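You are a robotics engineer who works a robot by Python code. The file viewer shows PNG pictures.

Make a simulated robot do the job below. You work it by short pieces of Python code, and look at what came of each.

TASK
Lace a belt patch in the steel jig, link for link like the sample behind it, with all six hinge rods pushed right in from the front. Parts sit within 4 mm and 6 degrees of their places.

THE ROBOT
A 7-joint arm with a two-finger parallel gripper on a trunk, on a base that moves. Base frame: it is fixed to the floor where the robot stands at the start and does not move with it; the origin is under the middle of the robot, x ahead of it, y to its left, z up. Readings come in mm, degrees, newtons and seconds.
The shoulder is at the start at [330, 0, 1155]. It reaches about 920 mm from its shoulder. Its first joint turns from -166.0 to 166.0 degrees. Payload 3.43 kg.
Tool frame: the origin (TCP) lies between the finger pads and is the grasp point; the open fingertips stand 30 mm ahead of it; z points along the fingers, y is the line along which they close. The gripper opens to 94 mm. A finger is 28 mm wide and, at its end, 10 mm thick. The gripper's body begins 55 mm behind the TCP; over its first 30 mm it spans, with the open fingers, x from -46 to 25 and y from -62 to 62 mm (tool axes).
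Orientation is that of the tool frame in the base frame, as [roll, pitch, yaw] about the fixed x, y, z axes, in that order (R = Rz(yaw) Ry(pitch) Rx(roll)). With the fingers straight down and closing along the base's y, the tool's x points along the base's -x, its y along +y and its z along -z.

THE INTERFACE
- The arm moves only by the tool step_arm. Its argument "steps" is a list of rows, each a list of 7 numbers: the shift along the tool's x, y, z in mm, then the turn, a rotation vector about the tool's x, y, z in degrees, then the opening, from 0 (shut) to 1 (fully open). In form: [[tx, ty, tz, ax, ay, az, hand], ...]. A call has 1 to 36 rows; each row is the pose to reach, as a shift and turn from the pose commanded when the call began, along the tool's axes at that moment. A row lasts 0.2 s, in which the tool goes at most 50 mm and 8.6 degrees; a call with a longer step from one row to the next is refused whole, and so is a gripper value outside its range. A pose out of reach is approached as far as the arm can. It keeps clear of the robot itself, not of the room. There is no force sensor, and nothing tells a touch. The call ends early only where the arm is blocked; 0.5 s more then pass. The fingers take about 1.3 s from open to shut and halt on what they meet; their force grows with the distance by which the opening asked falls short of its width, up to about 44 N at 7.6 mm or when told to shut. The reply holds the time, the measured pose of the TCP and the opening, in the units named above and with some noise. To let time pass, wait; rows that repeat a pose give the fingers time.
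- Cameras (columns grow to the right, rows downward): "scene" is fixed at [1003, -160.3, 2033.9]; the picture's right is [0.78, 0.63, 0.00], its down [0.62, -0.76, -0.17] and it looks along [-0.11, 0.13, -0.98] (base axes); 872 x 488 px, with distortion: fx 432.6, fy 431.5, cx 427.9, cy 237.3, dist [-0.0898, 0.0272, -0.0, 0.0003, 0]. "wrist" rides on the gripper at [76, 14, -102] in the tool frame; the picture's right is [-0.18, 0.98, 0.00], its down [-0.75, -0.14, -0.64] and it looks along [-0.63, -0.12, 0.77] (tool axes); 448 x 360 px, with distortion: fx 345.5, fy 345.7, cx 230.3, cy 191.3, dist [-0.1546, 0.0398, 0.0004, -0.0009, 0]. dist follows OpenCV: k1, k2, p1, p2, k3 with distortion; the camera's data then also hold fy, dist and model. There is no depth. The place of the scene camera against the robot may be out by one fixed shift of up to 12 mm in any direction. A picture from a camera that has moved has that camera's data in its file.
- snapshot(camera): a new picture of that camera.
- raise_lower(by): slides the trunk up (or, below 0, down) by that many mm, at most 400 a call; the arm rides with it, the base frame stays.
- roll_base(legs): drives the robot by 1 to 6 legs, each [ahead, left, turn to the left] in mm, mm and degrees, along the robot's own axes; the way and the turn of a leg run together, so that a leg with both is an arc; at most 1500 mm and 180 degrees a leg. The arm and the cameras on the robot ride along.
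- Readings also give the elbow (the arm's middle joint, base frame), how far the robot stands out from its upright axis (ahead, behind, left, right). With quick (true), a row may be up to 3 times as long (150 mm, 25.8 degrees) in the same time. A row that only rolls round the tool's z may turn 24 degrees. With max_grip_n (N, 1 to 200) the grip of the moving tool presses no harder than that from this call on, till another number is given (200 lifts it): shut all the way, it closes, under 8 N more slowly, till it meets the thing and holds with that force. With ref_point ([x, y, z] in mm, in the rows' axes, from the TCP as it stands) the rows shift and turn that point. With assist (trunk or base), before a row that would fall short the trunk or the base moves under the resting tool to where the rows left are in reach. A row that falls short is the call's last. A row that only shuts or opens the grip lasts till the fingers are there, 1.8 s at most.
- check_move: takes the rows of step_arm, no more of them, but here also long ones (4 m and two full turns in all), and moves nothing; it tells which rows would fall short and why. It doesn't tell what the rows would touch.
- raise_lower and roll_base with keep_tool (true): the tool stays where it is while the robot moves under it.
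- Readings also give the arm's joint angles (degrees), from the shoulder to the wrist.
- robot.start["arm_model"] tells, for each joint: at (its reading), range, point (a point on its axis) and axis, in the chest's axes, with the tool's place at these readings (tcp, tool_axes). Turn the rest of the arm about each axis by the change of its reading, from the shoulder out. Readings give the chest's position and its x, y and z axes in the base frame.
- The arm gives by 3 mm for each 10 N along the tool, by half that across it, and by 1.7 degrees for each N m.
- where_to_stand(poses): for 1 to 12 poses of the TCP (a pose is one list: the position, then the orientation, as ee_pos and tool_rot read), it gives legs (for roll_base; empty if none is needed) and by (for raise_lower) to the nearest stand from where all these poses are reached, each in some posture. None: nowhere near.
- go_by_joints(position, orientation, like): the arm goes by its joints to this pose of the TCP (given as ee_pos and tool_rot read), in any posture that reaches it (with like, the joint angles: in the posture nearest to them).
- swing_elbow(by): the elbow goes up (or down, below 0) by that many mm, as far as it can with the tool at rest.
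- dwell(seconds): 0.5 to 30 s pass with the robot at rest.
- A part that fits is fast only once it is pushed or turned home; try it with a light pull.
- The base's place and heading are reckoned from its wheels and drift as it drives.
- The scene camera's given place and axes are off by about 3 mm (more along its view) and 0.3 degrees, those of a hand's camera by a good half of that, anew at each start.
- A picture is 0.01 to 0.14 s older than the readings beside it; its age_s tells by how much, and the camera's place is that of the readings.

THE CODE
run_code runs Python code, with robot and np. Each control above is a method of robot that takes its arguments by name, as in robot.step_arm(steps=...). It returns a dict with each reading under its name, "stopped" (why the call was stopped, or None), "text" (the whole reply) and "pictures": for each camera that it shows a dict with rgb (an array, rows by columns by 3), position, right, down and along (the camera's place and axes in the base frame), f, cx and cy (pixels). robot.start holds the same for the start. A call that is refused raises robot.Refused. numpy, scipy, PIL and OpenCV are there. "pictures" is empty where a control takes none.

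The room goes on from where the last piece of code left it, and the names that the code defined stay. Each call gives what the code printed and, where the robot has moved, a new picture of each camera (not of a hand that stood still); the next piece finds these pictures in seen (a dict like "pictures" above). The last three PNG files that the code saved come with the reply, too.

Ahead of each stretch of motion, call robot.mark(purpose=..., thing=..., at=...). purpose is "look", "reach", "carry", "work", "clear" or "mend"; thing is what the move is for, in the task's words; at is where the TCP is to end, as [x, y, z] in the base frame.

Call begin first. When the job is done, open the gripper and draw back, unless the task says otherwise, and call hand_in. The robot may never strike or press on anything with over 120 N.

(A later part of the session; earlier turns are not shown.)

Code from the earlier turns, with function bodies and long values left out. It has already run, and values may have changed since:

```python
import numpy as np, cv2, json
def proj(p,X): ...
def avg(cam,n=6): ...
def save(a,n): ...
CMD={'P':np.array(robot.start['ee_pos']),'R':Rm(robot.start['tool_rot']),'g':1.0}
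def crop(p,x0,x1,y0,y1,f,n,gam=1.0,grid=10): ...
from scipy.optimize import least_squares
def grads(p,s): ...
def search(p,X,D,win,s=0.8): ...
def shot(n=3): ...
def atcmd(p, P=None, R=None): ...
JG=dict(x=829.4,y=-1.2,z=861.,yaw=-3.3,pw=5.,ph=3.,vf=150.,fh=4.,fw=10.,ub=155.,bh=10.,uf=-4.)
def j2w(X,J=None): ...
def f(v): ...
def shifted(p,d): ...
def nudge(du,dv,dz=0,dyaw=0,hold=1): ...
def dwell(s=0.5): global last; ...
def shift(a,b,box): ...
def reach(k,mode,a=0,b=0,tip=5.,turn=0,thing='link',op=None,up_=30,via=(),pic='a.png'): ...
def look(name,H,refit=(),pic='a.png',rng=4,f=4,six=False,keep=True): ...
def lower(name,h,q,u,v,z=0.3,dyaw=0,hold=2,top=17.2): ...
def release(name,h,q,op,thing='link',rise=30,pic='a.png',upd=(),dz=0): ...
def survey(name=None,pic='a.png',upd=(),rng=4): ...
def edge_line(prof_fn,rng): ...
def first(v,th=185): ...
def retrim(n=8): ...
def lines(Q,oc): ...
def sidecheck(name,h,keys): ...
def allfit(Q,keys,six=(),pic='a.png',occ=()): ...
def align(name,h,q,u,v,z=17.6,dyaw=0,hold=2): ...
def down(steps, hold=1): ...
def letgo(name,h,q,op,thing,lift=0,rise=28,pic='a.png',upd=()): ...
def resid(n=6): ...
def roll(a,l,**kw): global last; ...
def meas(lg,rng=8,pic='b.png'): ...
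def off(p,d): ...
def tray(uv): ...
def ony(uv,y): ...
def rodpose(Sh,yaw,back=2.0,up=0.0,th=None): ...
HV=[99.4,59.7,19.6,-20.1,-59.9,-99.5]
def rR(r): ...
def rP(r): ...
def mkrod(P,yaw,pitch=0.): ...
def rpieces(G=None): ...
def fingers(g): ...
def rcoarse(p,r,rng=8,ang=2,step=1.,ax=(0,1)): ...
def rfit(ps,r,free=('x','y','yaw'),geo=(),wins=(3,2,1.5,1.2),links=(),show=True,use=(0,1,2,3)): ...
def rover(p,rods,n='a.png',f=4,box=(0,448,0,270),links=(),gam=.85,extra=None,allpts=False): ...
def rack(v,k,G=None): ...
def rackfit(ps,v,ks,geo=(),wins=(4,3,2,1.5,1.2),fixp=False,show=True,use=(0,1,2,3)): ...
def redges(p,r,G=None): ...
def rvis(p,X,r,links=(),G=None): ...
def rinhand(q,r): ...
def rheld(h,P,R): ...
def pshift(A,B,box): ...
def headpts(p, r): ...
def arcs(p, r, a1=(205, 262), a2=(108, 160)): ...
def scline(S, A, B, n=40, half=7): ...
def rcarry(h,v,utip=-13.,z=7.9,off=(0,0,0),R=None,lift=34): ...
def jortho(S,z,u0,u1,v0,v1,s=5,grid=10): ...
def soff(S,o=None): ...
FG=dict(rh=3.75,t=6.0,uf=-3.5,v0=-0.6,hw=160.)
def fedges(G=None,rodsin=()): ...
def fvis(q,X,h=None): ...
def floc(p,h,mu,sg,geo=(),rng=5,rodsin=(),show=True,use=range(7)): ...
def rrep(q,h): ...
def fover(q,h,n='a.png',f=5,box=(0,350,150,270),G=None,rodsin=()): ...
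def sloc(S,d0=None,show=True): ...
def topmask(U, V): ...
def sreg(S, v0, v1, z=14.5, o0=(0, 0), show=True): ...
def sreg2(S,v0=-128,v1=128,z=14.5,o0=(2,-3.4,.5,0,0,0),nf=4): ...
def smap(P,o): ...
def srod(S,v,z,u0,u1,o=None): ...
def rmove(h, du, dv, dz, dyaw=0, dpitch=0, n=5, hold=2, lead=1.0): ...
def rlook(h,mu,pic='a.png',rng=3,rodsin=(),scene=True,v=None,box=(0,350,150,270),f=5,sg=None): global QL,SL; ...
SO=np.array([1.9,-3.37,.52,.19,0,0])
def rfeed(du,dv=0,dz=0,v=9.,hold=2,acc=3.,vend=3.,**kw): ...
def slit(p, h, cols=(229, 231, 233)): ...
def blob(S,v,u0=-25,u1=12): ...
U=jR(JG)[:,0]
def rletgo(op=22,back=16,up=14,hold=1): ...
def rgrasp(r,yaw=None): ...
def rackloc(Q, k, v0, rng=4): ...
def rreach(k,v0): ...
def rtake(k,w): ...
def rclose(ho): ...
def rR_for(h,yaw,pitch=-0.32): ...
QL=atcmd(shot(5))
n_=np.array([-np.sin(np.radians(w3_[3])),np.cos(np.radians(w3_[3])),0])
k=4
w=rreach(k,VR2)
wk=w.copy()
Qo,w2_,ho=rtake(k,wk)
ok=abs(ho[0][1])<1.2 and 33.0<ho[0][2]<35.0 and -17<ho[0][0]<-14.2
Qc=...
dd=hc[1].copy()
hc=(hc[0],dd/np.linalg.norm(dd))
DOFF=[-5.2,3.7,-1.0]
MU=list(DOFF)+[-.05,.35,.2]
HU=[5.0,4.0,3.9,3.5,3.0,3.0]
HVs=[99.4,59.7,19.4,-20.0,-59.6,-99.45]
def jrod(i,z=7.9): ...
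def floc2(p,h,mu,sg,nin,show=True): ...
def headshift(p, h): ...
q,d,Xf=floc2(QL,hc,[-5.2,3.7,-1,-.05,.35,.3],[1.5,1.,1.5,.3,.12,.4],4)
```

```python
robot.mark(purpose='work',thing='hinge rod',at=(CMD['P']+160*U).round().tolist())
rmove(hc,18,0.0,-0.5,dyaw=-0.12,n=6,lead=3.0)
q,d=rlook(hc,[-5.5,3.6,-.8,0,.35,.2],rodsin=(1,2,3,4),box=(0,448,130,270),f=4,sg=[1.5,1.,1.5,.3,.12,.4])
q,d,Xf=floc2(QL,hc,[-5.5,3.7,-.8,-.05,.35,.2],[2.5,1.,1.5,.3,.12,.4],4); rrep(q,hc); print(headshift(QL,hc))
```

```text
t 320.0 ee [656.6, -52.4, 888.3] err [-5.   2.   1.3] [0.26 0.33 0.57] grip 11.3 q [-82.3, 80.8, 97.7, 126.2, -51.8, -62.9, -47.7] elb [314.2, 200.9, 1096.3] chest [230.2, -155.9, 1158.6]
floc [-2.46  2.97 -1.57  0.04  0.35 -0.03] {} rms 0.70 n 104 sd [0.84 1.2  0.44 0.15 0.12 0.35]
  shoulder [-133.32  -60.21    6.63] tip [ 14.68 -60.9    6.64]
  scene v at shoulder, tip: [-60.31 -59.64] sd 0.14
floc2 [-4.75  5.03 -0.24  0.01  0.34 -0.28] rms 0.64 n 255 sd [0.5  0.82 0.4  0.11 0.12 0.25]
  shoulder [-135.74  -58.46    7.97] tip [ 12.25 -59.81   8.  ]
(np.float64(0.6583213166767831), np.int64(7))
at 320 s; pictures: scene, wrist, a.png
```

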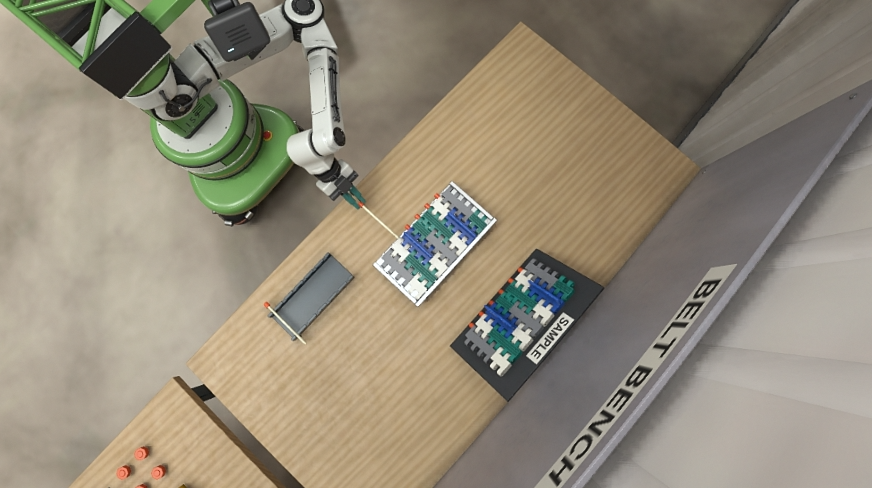

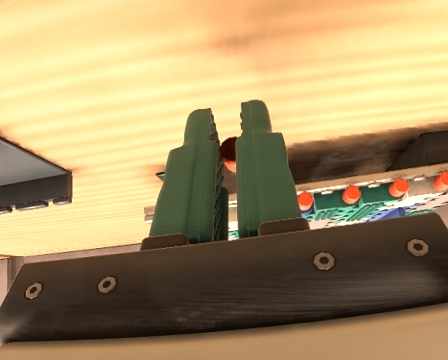

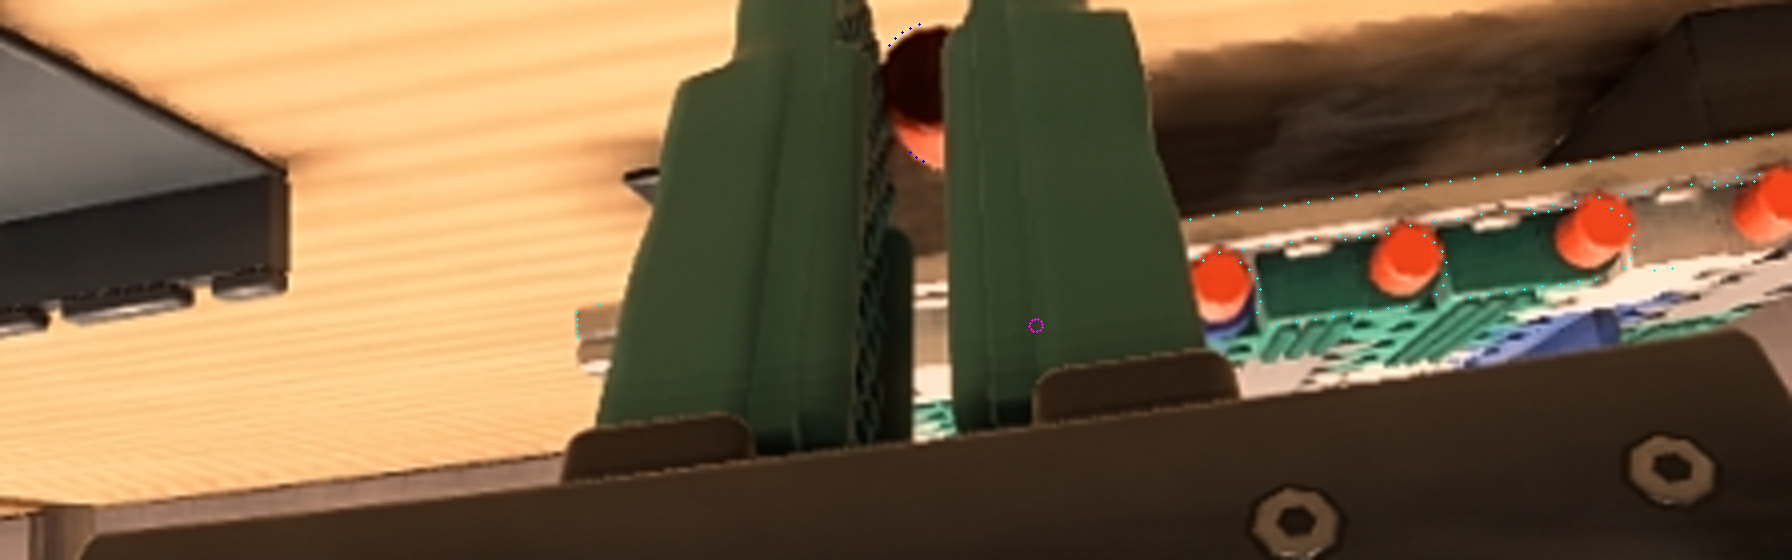

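```python
rfeed(142.3,0.4,0,v=11,acc=3.5,vend=2.2,max_grip_n=26)
QL=atcmd(shot(5)); q,d,Xf=floc2(QL,hc,[-8,3.9,-1.3,-.1,.35,.3],[2.5,1.,1.5,.3,.2,.4],4); rrep(q,hc); print(headshift(QL,hc))
rover(q,[rheld(hc,q['TP'],q['TR'])],'a.png',4,(0,448,60,270),gam=1.1,extra=Xf,allpts=True)
SL=soff(avg('scene',20))
print([np.round(blob(SL,v),2).tolist() for v in HV[:5]])
save(jortho(SL,12,-40,160,-165,165,s=4),'b.png')
```

```text
t 323.9 ee [794.8, -58.6, 887.6] err [-8.8  4.7  0.6] [-0.12  0.55  0.47] grip 11.6 q [-64.6, 80.4, 93.2, 99.7, -58.5, -58.4, -38.5] elb [420.6, 158.5, 1091.1] chest [229.7, -156.3, 1154.5]
floc2 [-9.37  3.32 -1.17  0.05  0.36  0.4 ] rms 0.69 n 209 sd [0.25 0.18 0.14 0.09 0.19 0.18]
  shoulder [  2.05 -59.67   7.03] tip [150.05 -59.26   7.  ]
(np.float64(0.8225089881848215), np.int64(8))
[[-10.5, 3.75, -3.38], [-11.0, 2.75, -4.12], [-10.5, 2.25, -4.12], [-11.0, 2.75, -4.12], [-11.5, 2.5, -4.5]]
at 324 s; pictures: scene, wrist, a.png, b.png
```

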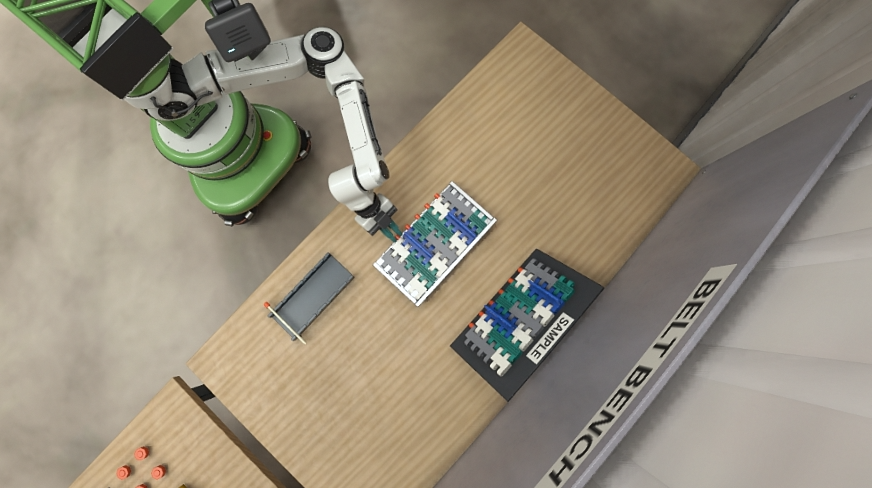

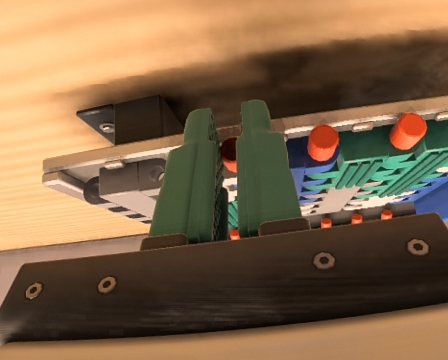

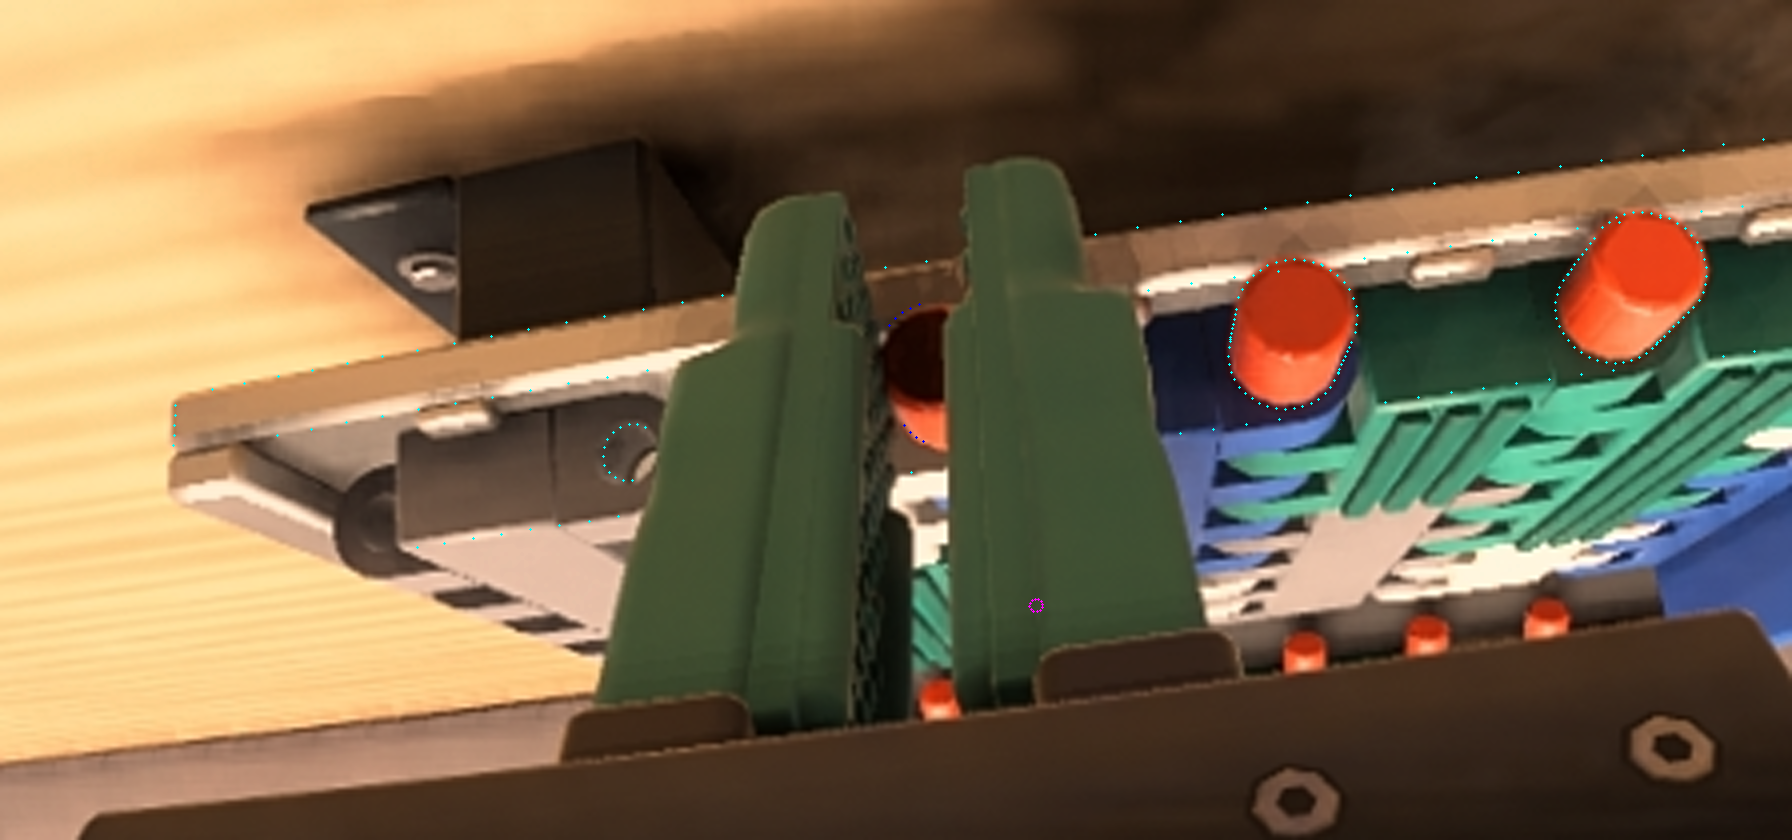

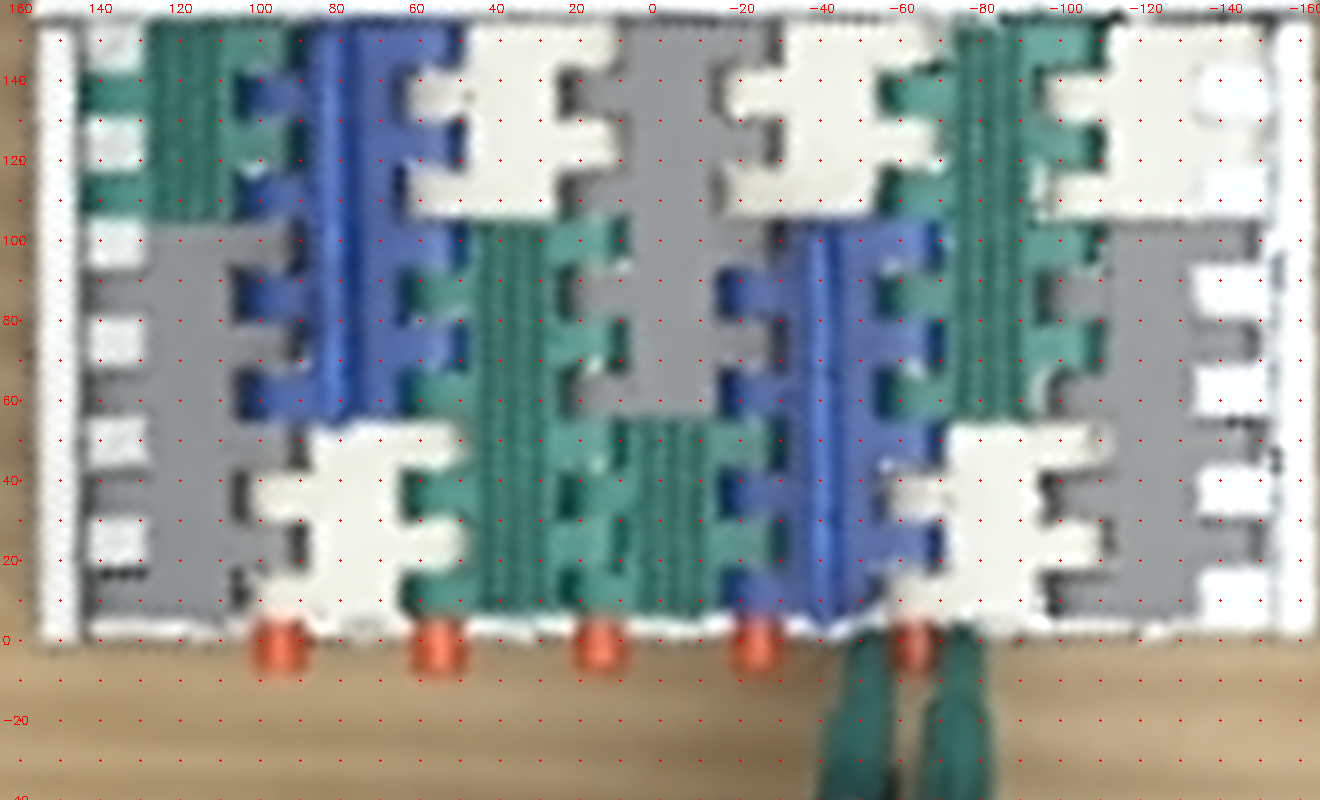

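```python
rletgo(hold=0)
QL=atcmd(shot(5)); q,d,Xf=floc2(QL,None,[-5.5,3.3,-1.7,-.0,.35,.3],[2.5,1.,1.5,.3,.2,.4],5)
rover(q,[],'a.png',7,(110,350,90,210),gam=1.1,extra=Xf)
save(crop(QL,170,290,100,200,10,None,1.2,0),'c.png')
SL=soff(avg('scene',20))
print([np.round(blob(SL,v),2).tolist() for v in HV[:5]])
save(jortho(SL,12,-25,25,-115,115,s=7),'b.png')
```

```text
t 325.9 ee [782.3, -57.5, 902.6] err [-5.3  4.8  1.6] [-0.08 -0.05  0.63] grip 31.9 q [-66.4, 81.7, 93.0, 103.2, -58.4, -59.1, -40.3] elb [412.6, 166.3, 1100.8] chest [229.6, -157.1, 1158.0]
floc2 [-5.66  3.51 -1.29 -0.04  0.44  0.39] rms 0.67 n 239 sd [0.27 0.2  0.21 0.09 0.25 0.16]
[[-10.25, 3.75, -3.25], [-10.75, 2.75, -4.0], [-10.5, 2.25, -4.12], [-11.0, 2.75, -4.12], [-12.0, 2.0, -5.0]]
at 326 s; pictures: scene, wrist, a.png, c.png, b.png
```

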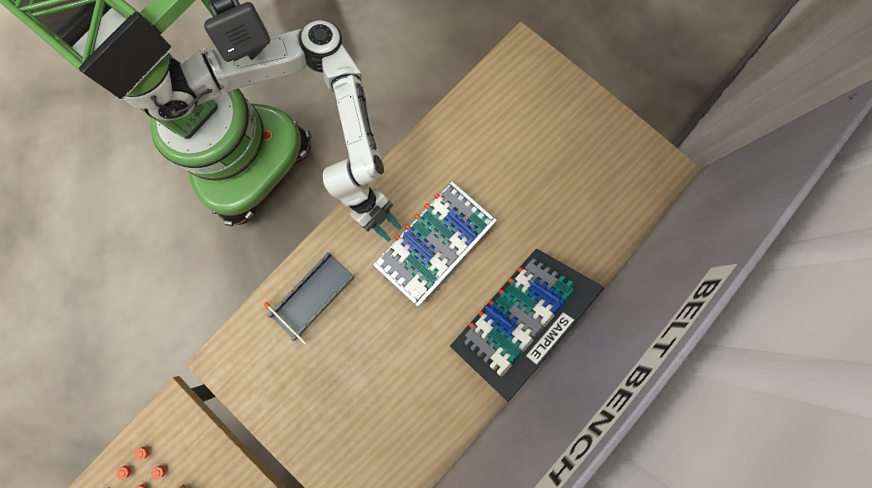

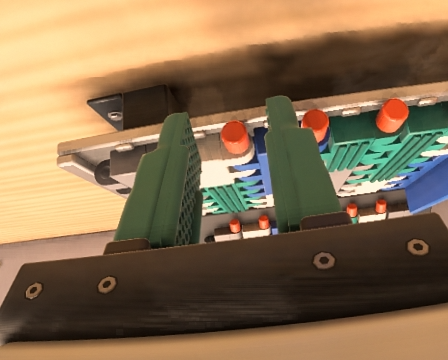

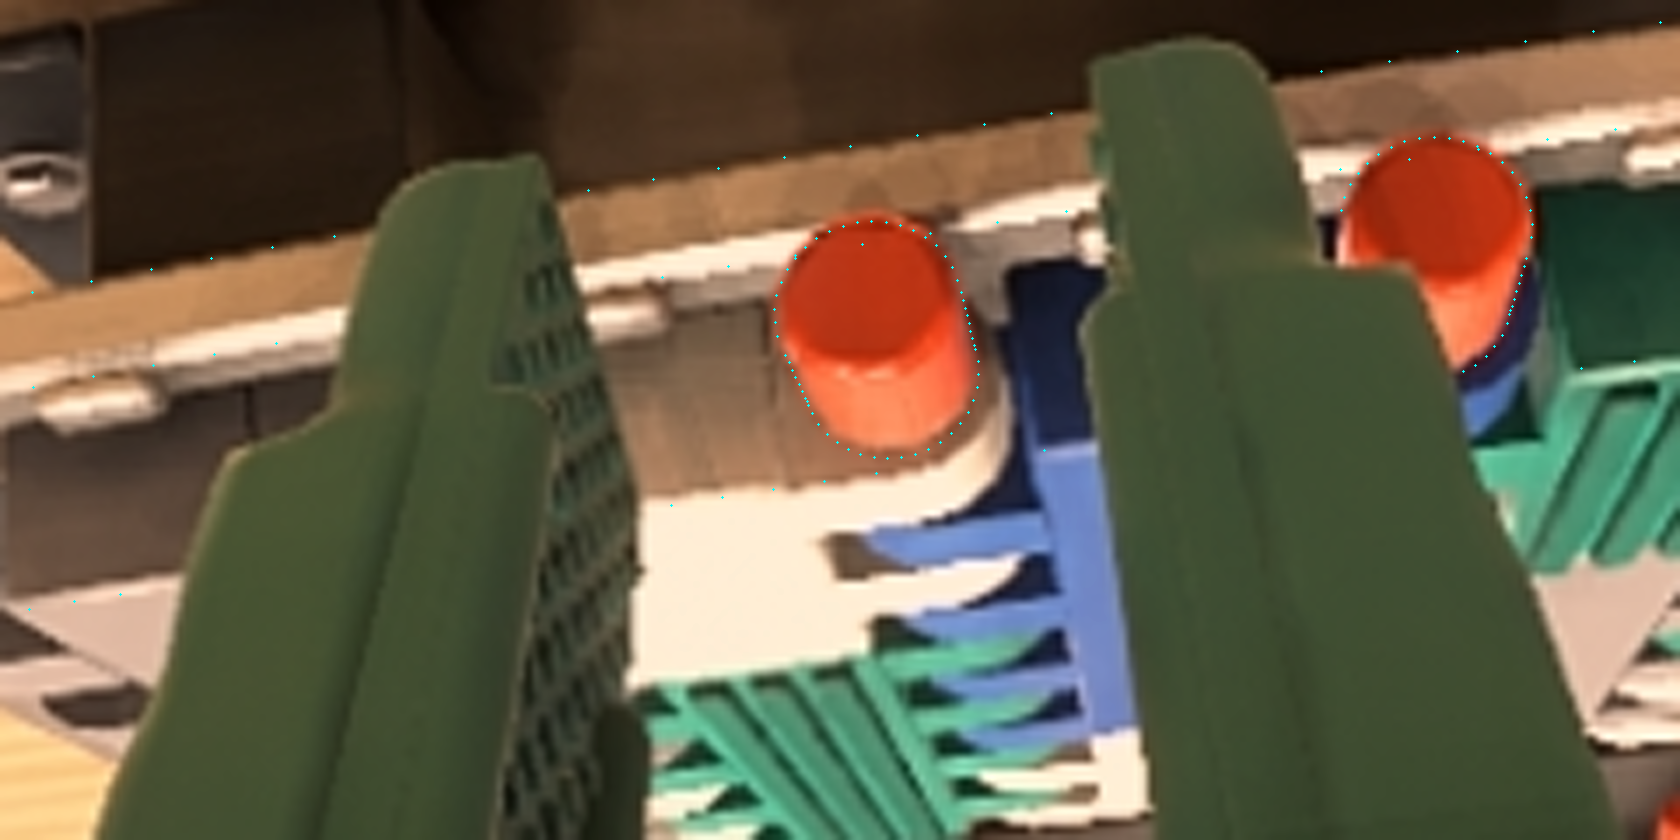

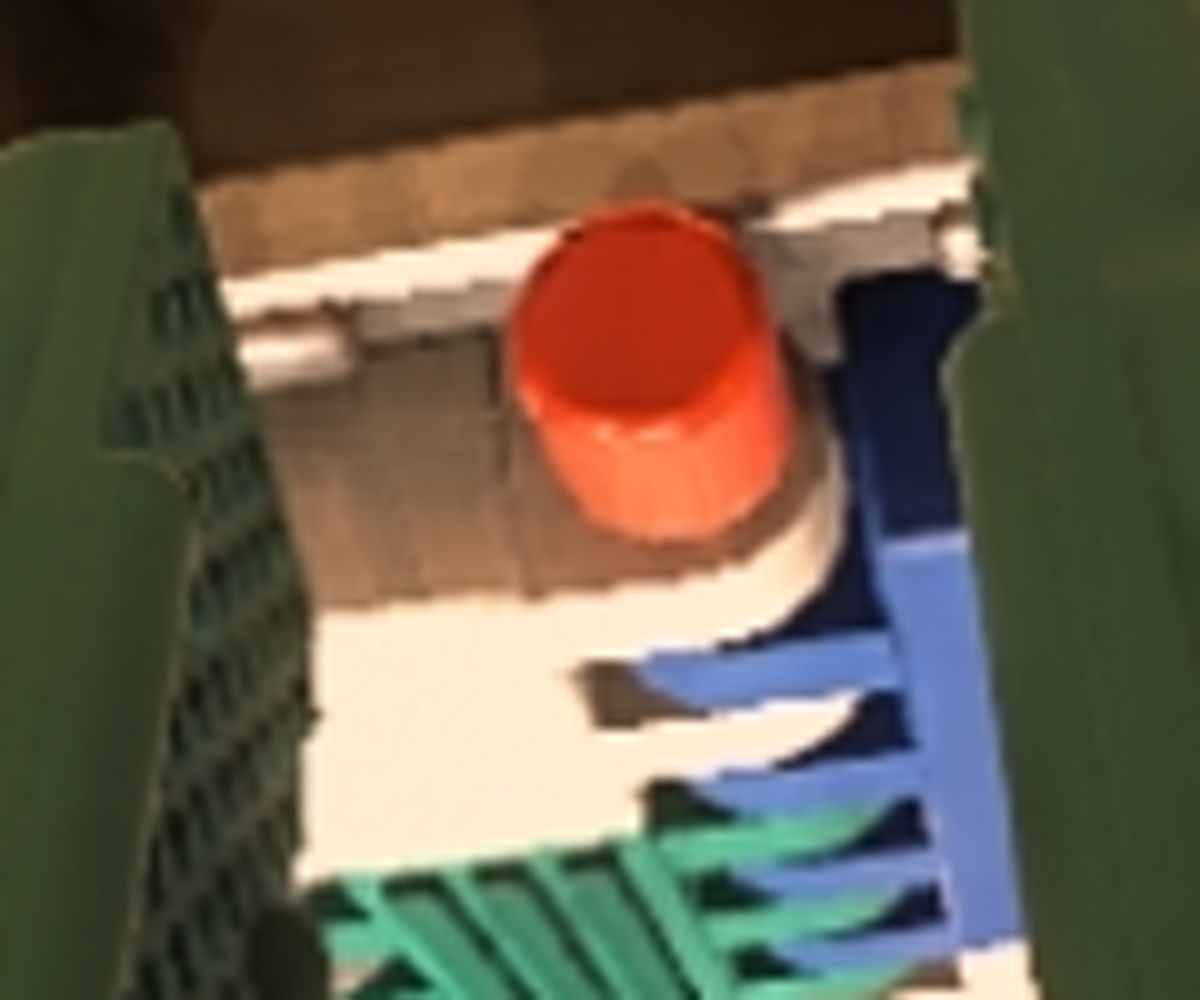

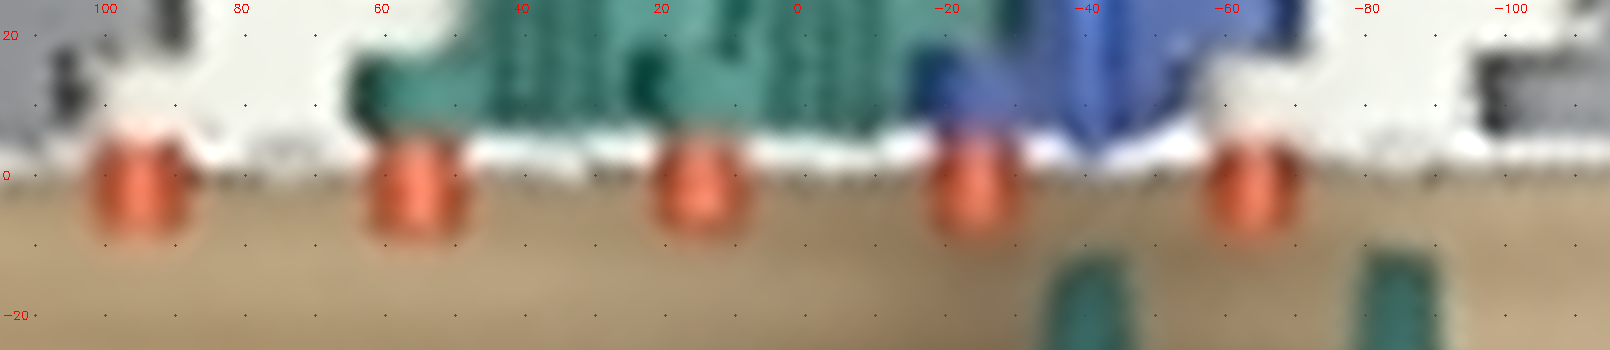

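```python
k=5
VR2=np.r_[np.array([668.05,-394.8,845.4])+160*n_,-4.42,-0.52]
w=rreach(k,VR2)
```

```text
t 329.0 ee [624.6, -431.1, 875.5] err [-1.8  1.1  1.4] [0.2  0.49 0.54] grip 31.9 q [-15.5, 72.1, 90.0, 117.5, -36.9, -100.9, -90.6] elb [579.1, -99.1, 1042.5] chest [231.0, -155.3, 1156.4]
rod 5 [ 664.79 -435.15  845.21   -4.42   -0.53] prior [ 665.05 -434.69  845.4 ] sd [1.07 0.2  0.5  0.09 0.12]
at 329 s; pictures: scene, wrist, a.png
```

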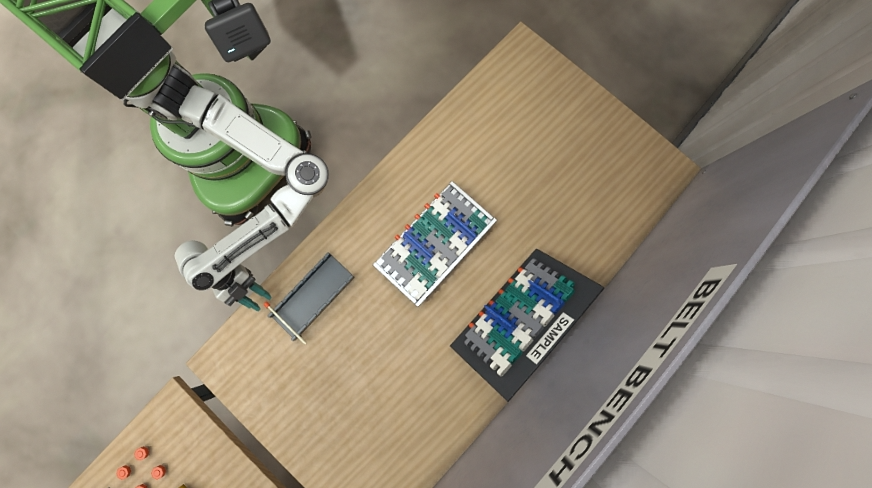

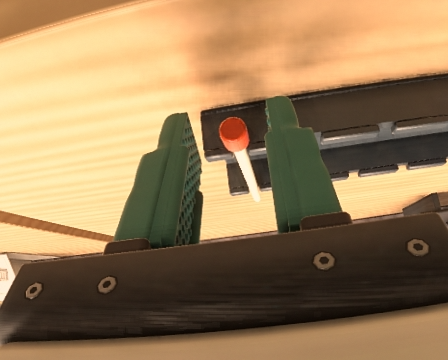

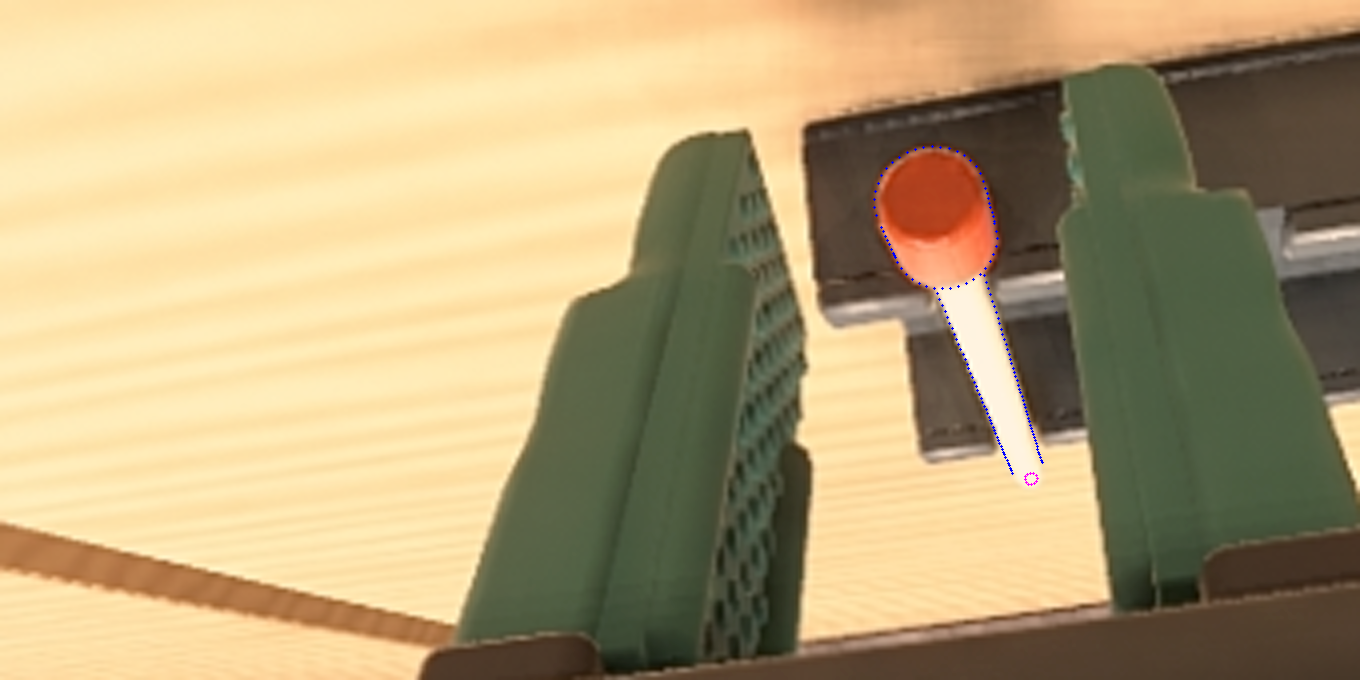

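```python
wk=w.copy(); wk[0]-=0.6; wk[2]+=0.8
Qo,w2_,ho=rtake(k,wk)
ok=abs(ho[0][1])<1.2 and 33.6<ho[0][2]<35.3 and -17<ho[0][0]<-14.2
print(ok)
if ok:
    Qc,hc=rclose(ho); print(hc, headshift(Qc,hc))
```

```text
to [  5.13  -0.47 -10.39]
t 330.3 ee [628.6, -431.3, 864.5] err [-3.   1.3  0.8] [0.12 0.49 0.48] grip 31.9 q [-15.8, 71.3, 90.9, 116.4, -35.8, -99.5, -90.0] elb [577.5, -98.7, 1037.1] chest [231.0, -155.2, 1156.4]
rod 5 [ 664.55 -434.99  845.71   -4.39   -0.53] prior [ 664.19 -435.15  846.01] sd [1.2  0.22 0.49 0.08 0.12]
in hand [-15.59   0.19  34.25] yaw in hand 0.03 pitch -0.53
True
t 331.3 ee [629.0, -431.3, 864.7] err [-2.6  1.3  1. ] [0.12 0.49 0.48] grip 11.2 q [-15.8, 71.3, 90.8, 116.3, -35.8, -99.5, -89.9] elb [577.5, -98.7, 1037.1] chest [231.0, -155.2, 1156.4]
(array([-15.71,   0.  ,  34.09]), array([-0.8 ,  0.  ,  0.59])) (np.float64(-0.05060282790410449), np.int64(7))
at 331 s; pictures: scene, wrist, a.png
```

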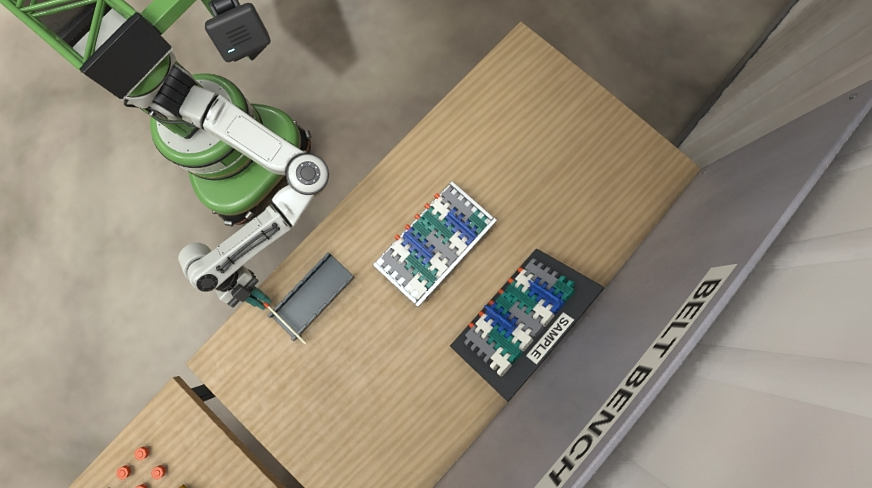

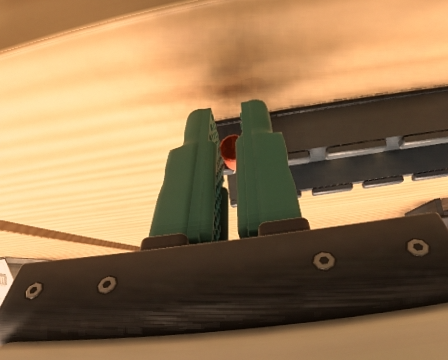

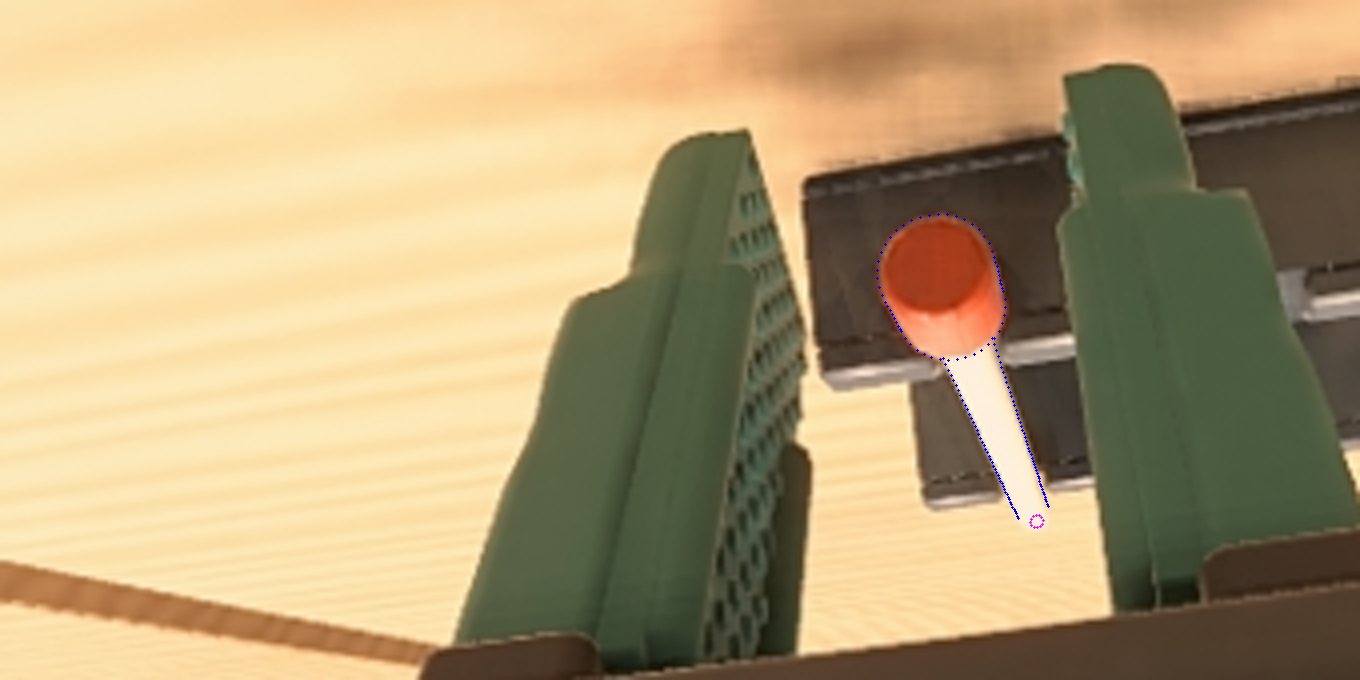

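```python
dd=hc[1].copy(); dd[1]=0; hc=(hc[0],dd/np.linalg.norm(dd))
DOFF=[-5.2,3.5,-0.8]
rcarry(hc,-99.4,utip=-6,off=DOFF,R=rR_for(hc,-3.92,-0.35))
MU=list(DOFF)+[-.05,.35,.2]
q,d=rlook(hc,MU,rodsin=(1,2,3,4,5),box=(0,448,130,270),f=4,sg=[1.5,1.,1.5,.3,.12,.4])
HU[4]=2.0
q,d,Xf=floc2(QL,hc,MU,[1.5,1.,1.5,.3,.12,.4],5); rrep(q,hc); print(headshift(QL,hc))
```

```text
t 334.2 ee [636.7, -89.8, 889.1] err [-4.2  2.9  1.1] [0.01 0.12 0.42] grip 11.2 q [-78.7, 81.2, 98.6, 132.4, -47.6, -67.5, -57.1] elb [337.9, 195.3, 1098.5] chest [230.9, -155.5, 1159.4]
floc [-4.02  3.34  0.05 -0.33  0.33 -0.28] {} rms 0.65 n 105 sd [1.72 0.98 0.59 0.16 0.13 0.3 ]
  shoulder [-152.91  -99.75    8.57] tip [  -4.92 -100.9     8.69]
  scene v at shoulder, tip: [-100.05  -99.72] sd 0.11
floc2 [-6.81  3.88  0.7   0.12  0.35 -0.16] rms 0.61 n 259 sd [1.3  1.   0.51 0.13 0.12 0.31]
  shoulder [-155.74  -99.19    9.19] tip [  -7.75 -100.05    9.18]
(np.float64(0.6551531341547835), np.int64(7))
at 334 s; pictures: scene, wrist, a.png
```

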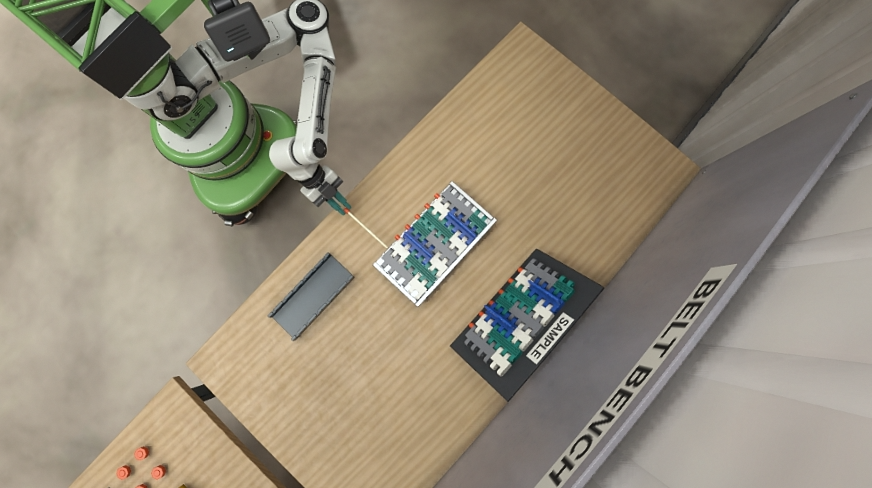

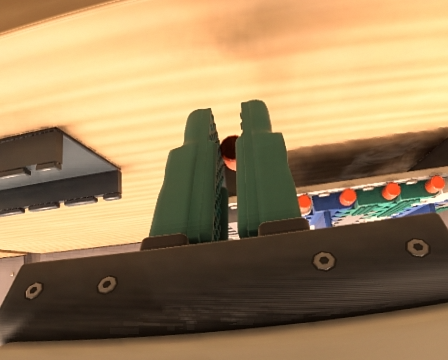

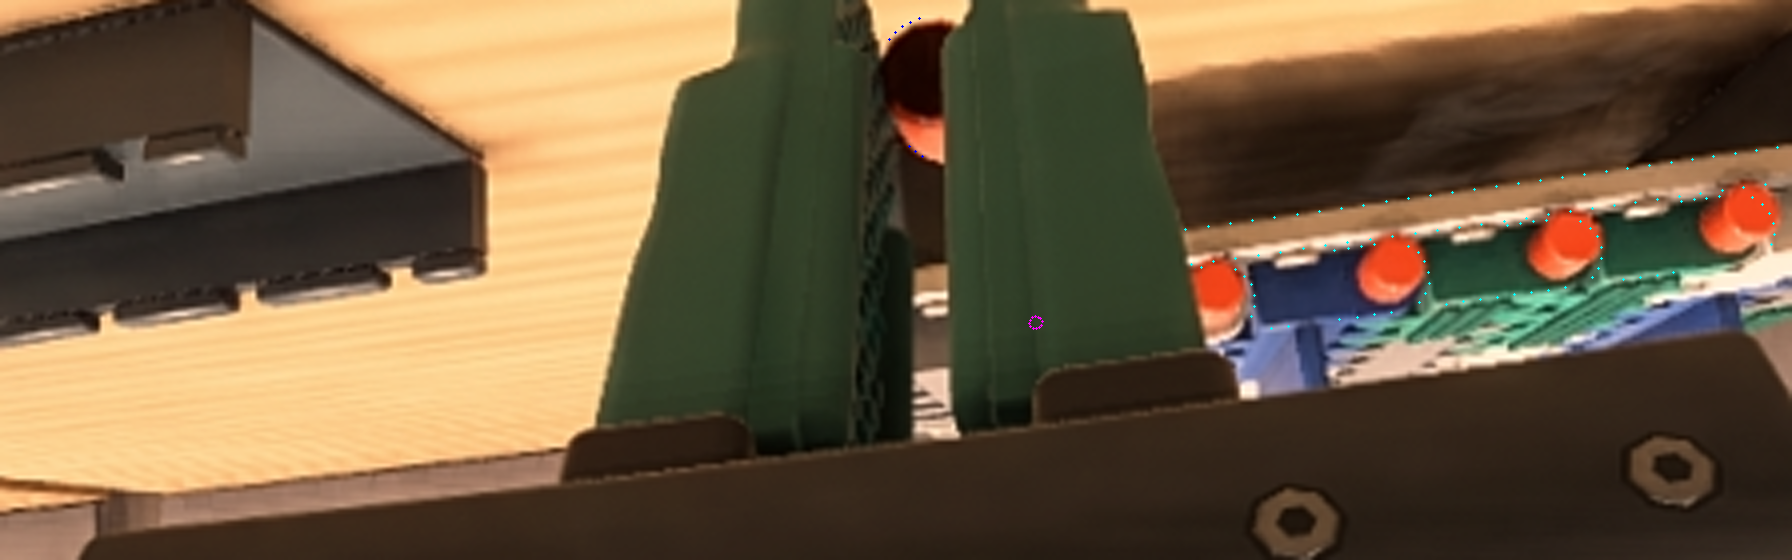

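```python
robot.mark(purpose='work',thing='hinge rod',at=(CMD['P']+160*U).round().tolist())
rmove(hc,18,0.7,-1.1,dyaw=-0.03,n=6,lead=3.0)
q,d=rlook(hc,[-5.3,3.3,-.2,0,.35,.1],rodsin=(1,2,3,4,5),box=(0,448,130,270),f=4,sg=[1.5,1.,1.5,.3,.12,.4])
q,d,Xf=floc2(QL,hc,[-5.3,3.3,-.2,-.05,.35,.1],[2.5,1.,1.5,.3,.12,.4],5); rrep(q,hc); print(headshift(QL,hc))
```

```text
t 335.9 ee [655.0, -90.9, 887.5] err [-3.9  2.3  0.6] [0.01 0.12 0.45] grip 11.2 q [-76.9, 80.9, 98.0, 129.2, -48.2, -66.9, -55.9] elb [348.2, 190.4, 1093.9] chest [230.9, -155.5, 1159.4]
floc [-4.31  3.19  0.08 -0.35  0.33 -0.19] {} rms 0.69 n 99 sd [1.77 0.93 0.56 0.17 0.12 0.31]
  shoulder [-135.19  -99.18    7.51] tip [  12.81 -100.19    7.62]
  scene v at shoulder, tip: [-99.26 -98.75] sd 0.11
floc2 [-6.15  5.06  0.62  0.01  0.33 -0.38] rms 0.58 n 257 sd [1.45 1.28 0.49 0.13 0.12 0.44]
  shoulder [-137.16  -97.42    8.03] tip [ 10.84 -98.92   8.07]
(np.float64(0.6641662060567678), np.int64(7))
at 336 s; pictures: scene, wrist, a.png
```

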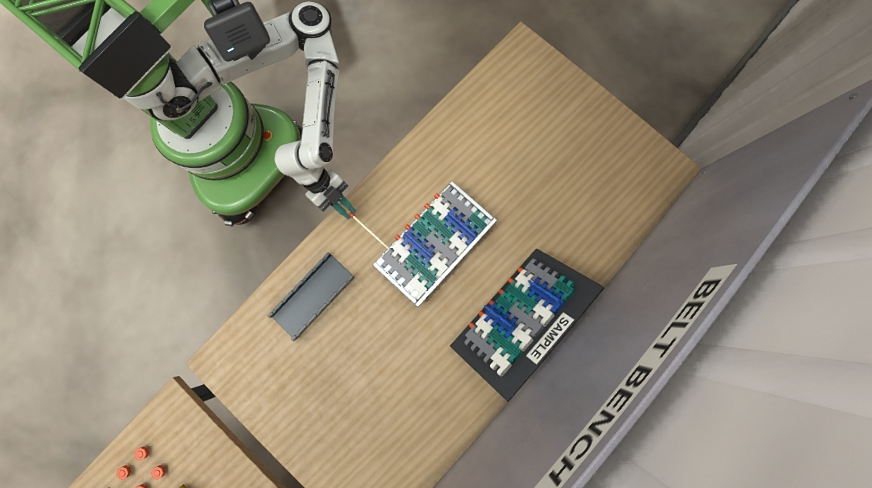

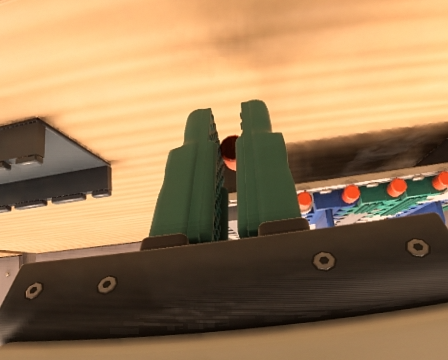

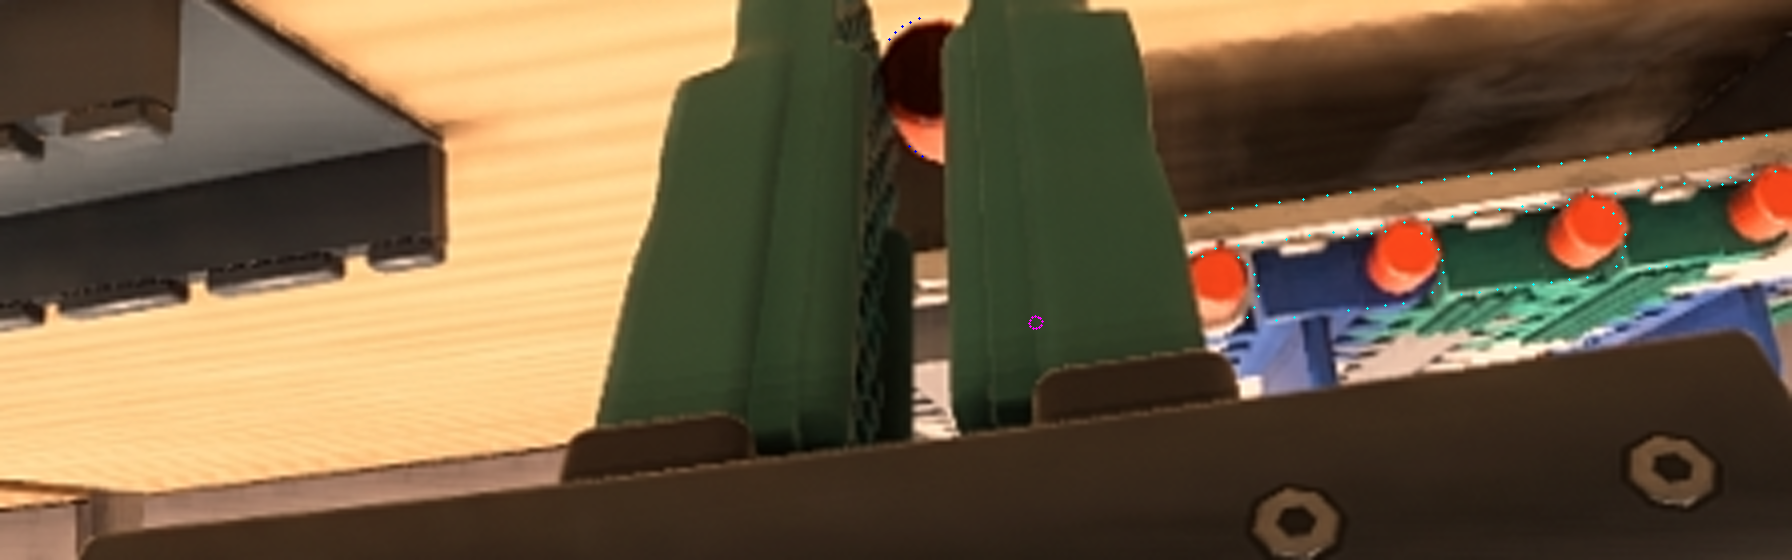

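```python
rfeed(142.5,-0.2,0.6,v=11,acc=3.5,vend=2.2,max_grip_n=26)
QL=atcmd(shot(5)); q,d,Xf=floc2(QL,hc,[-8.5,3.5,-.8,-.05,.35,.3],[2.5,1.,1.5,.3,.2,.4],5); rrep(q,hc); print(headshift(QL,hc))
rover(q,[rheld(hc,q['TP'],q['TR'])],'a.png',4,(0,448,60,270),gam=1.1,extra=Xf,allpts=True)
SL=soff(avg('scene',20))
print([np.round(blob(SL,v),2).tolist() for v in HV[:6]],SO)
save(jortho(SL,12,-40,160,-165,165,s=4),'b.png')
```

```text
t 339.8 ee [794.3, -100.6, 888.6] err [-6.8  2.1  1.1] [0.1  0.31 0.51] grip 11.4 q [-60.6, 80.5, 93.3, 102.1, -55.0, -61.1, -45.2] elb [444.4, 141.2, 1095.4] chest [229.9, -156.2, 1157.2]
floc2 [-8.25  1.66 -1.04  0.93  0.37  1.92] rms 0.58 n 177 sd [0.38 0.21 0.2  0.13 0.2  0.26]
  shoulder [  3.42 -99.55   6.92] tip [151.36 -95.1    6.75]
(np.float64(0.8272610801226192), np.int64(7))
[[-10.5, 3.75, -3.38], [-10.75, 2.75, -4.0], [-10.5, 2.25, -4.12], [-11.0, 2.75, -4.12], [-11.75, 2.5, -4.62], [-9.75, 4.75, -2.5]] [ 1.9  -3.37  0.52  0.19  0.    0.  ]
at 340 s; pictures: scene, wrist, a.png, b.png
```

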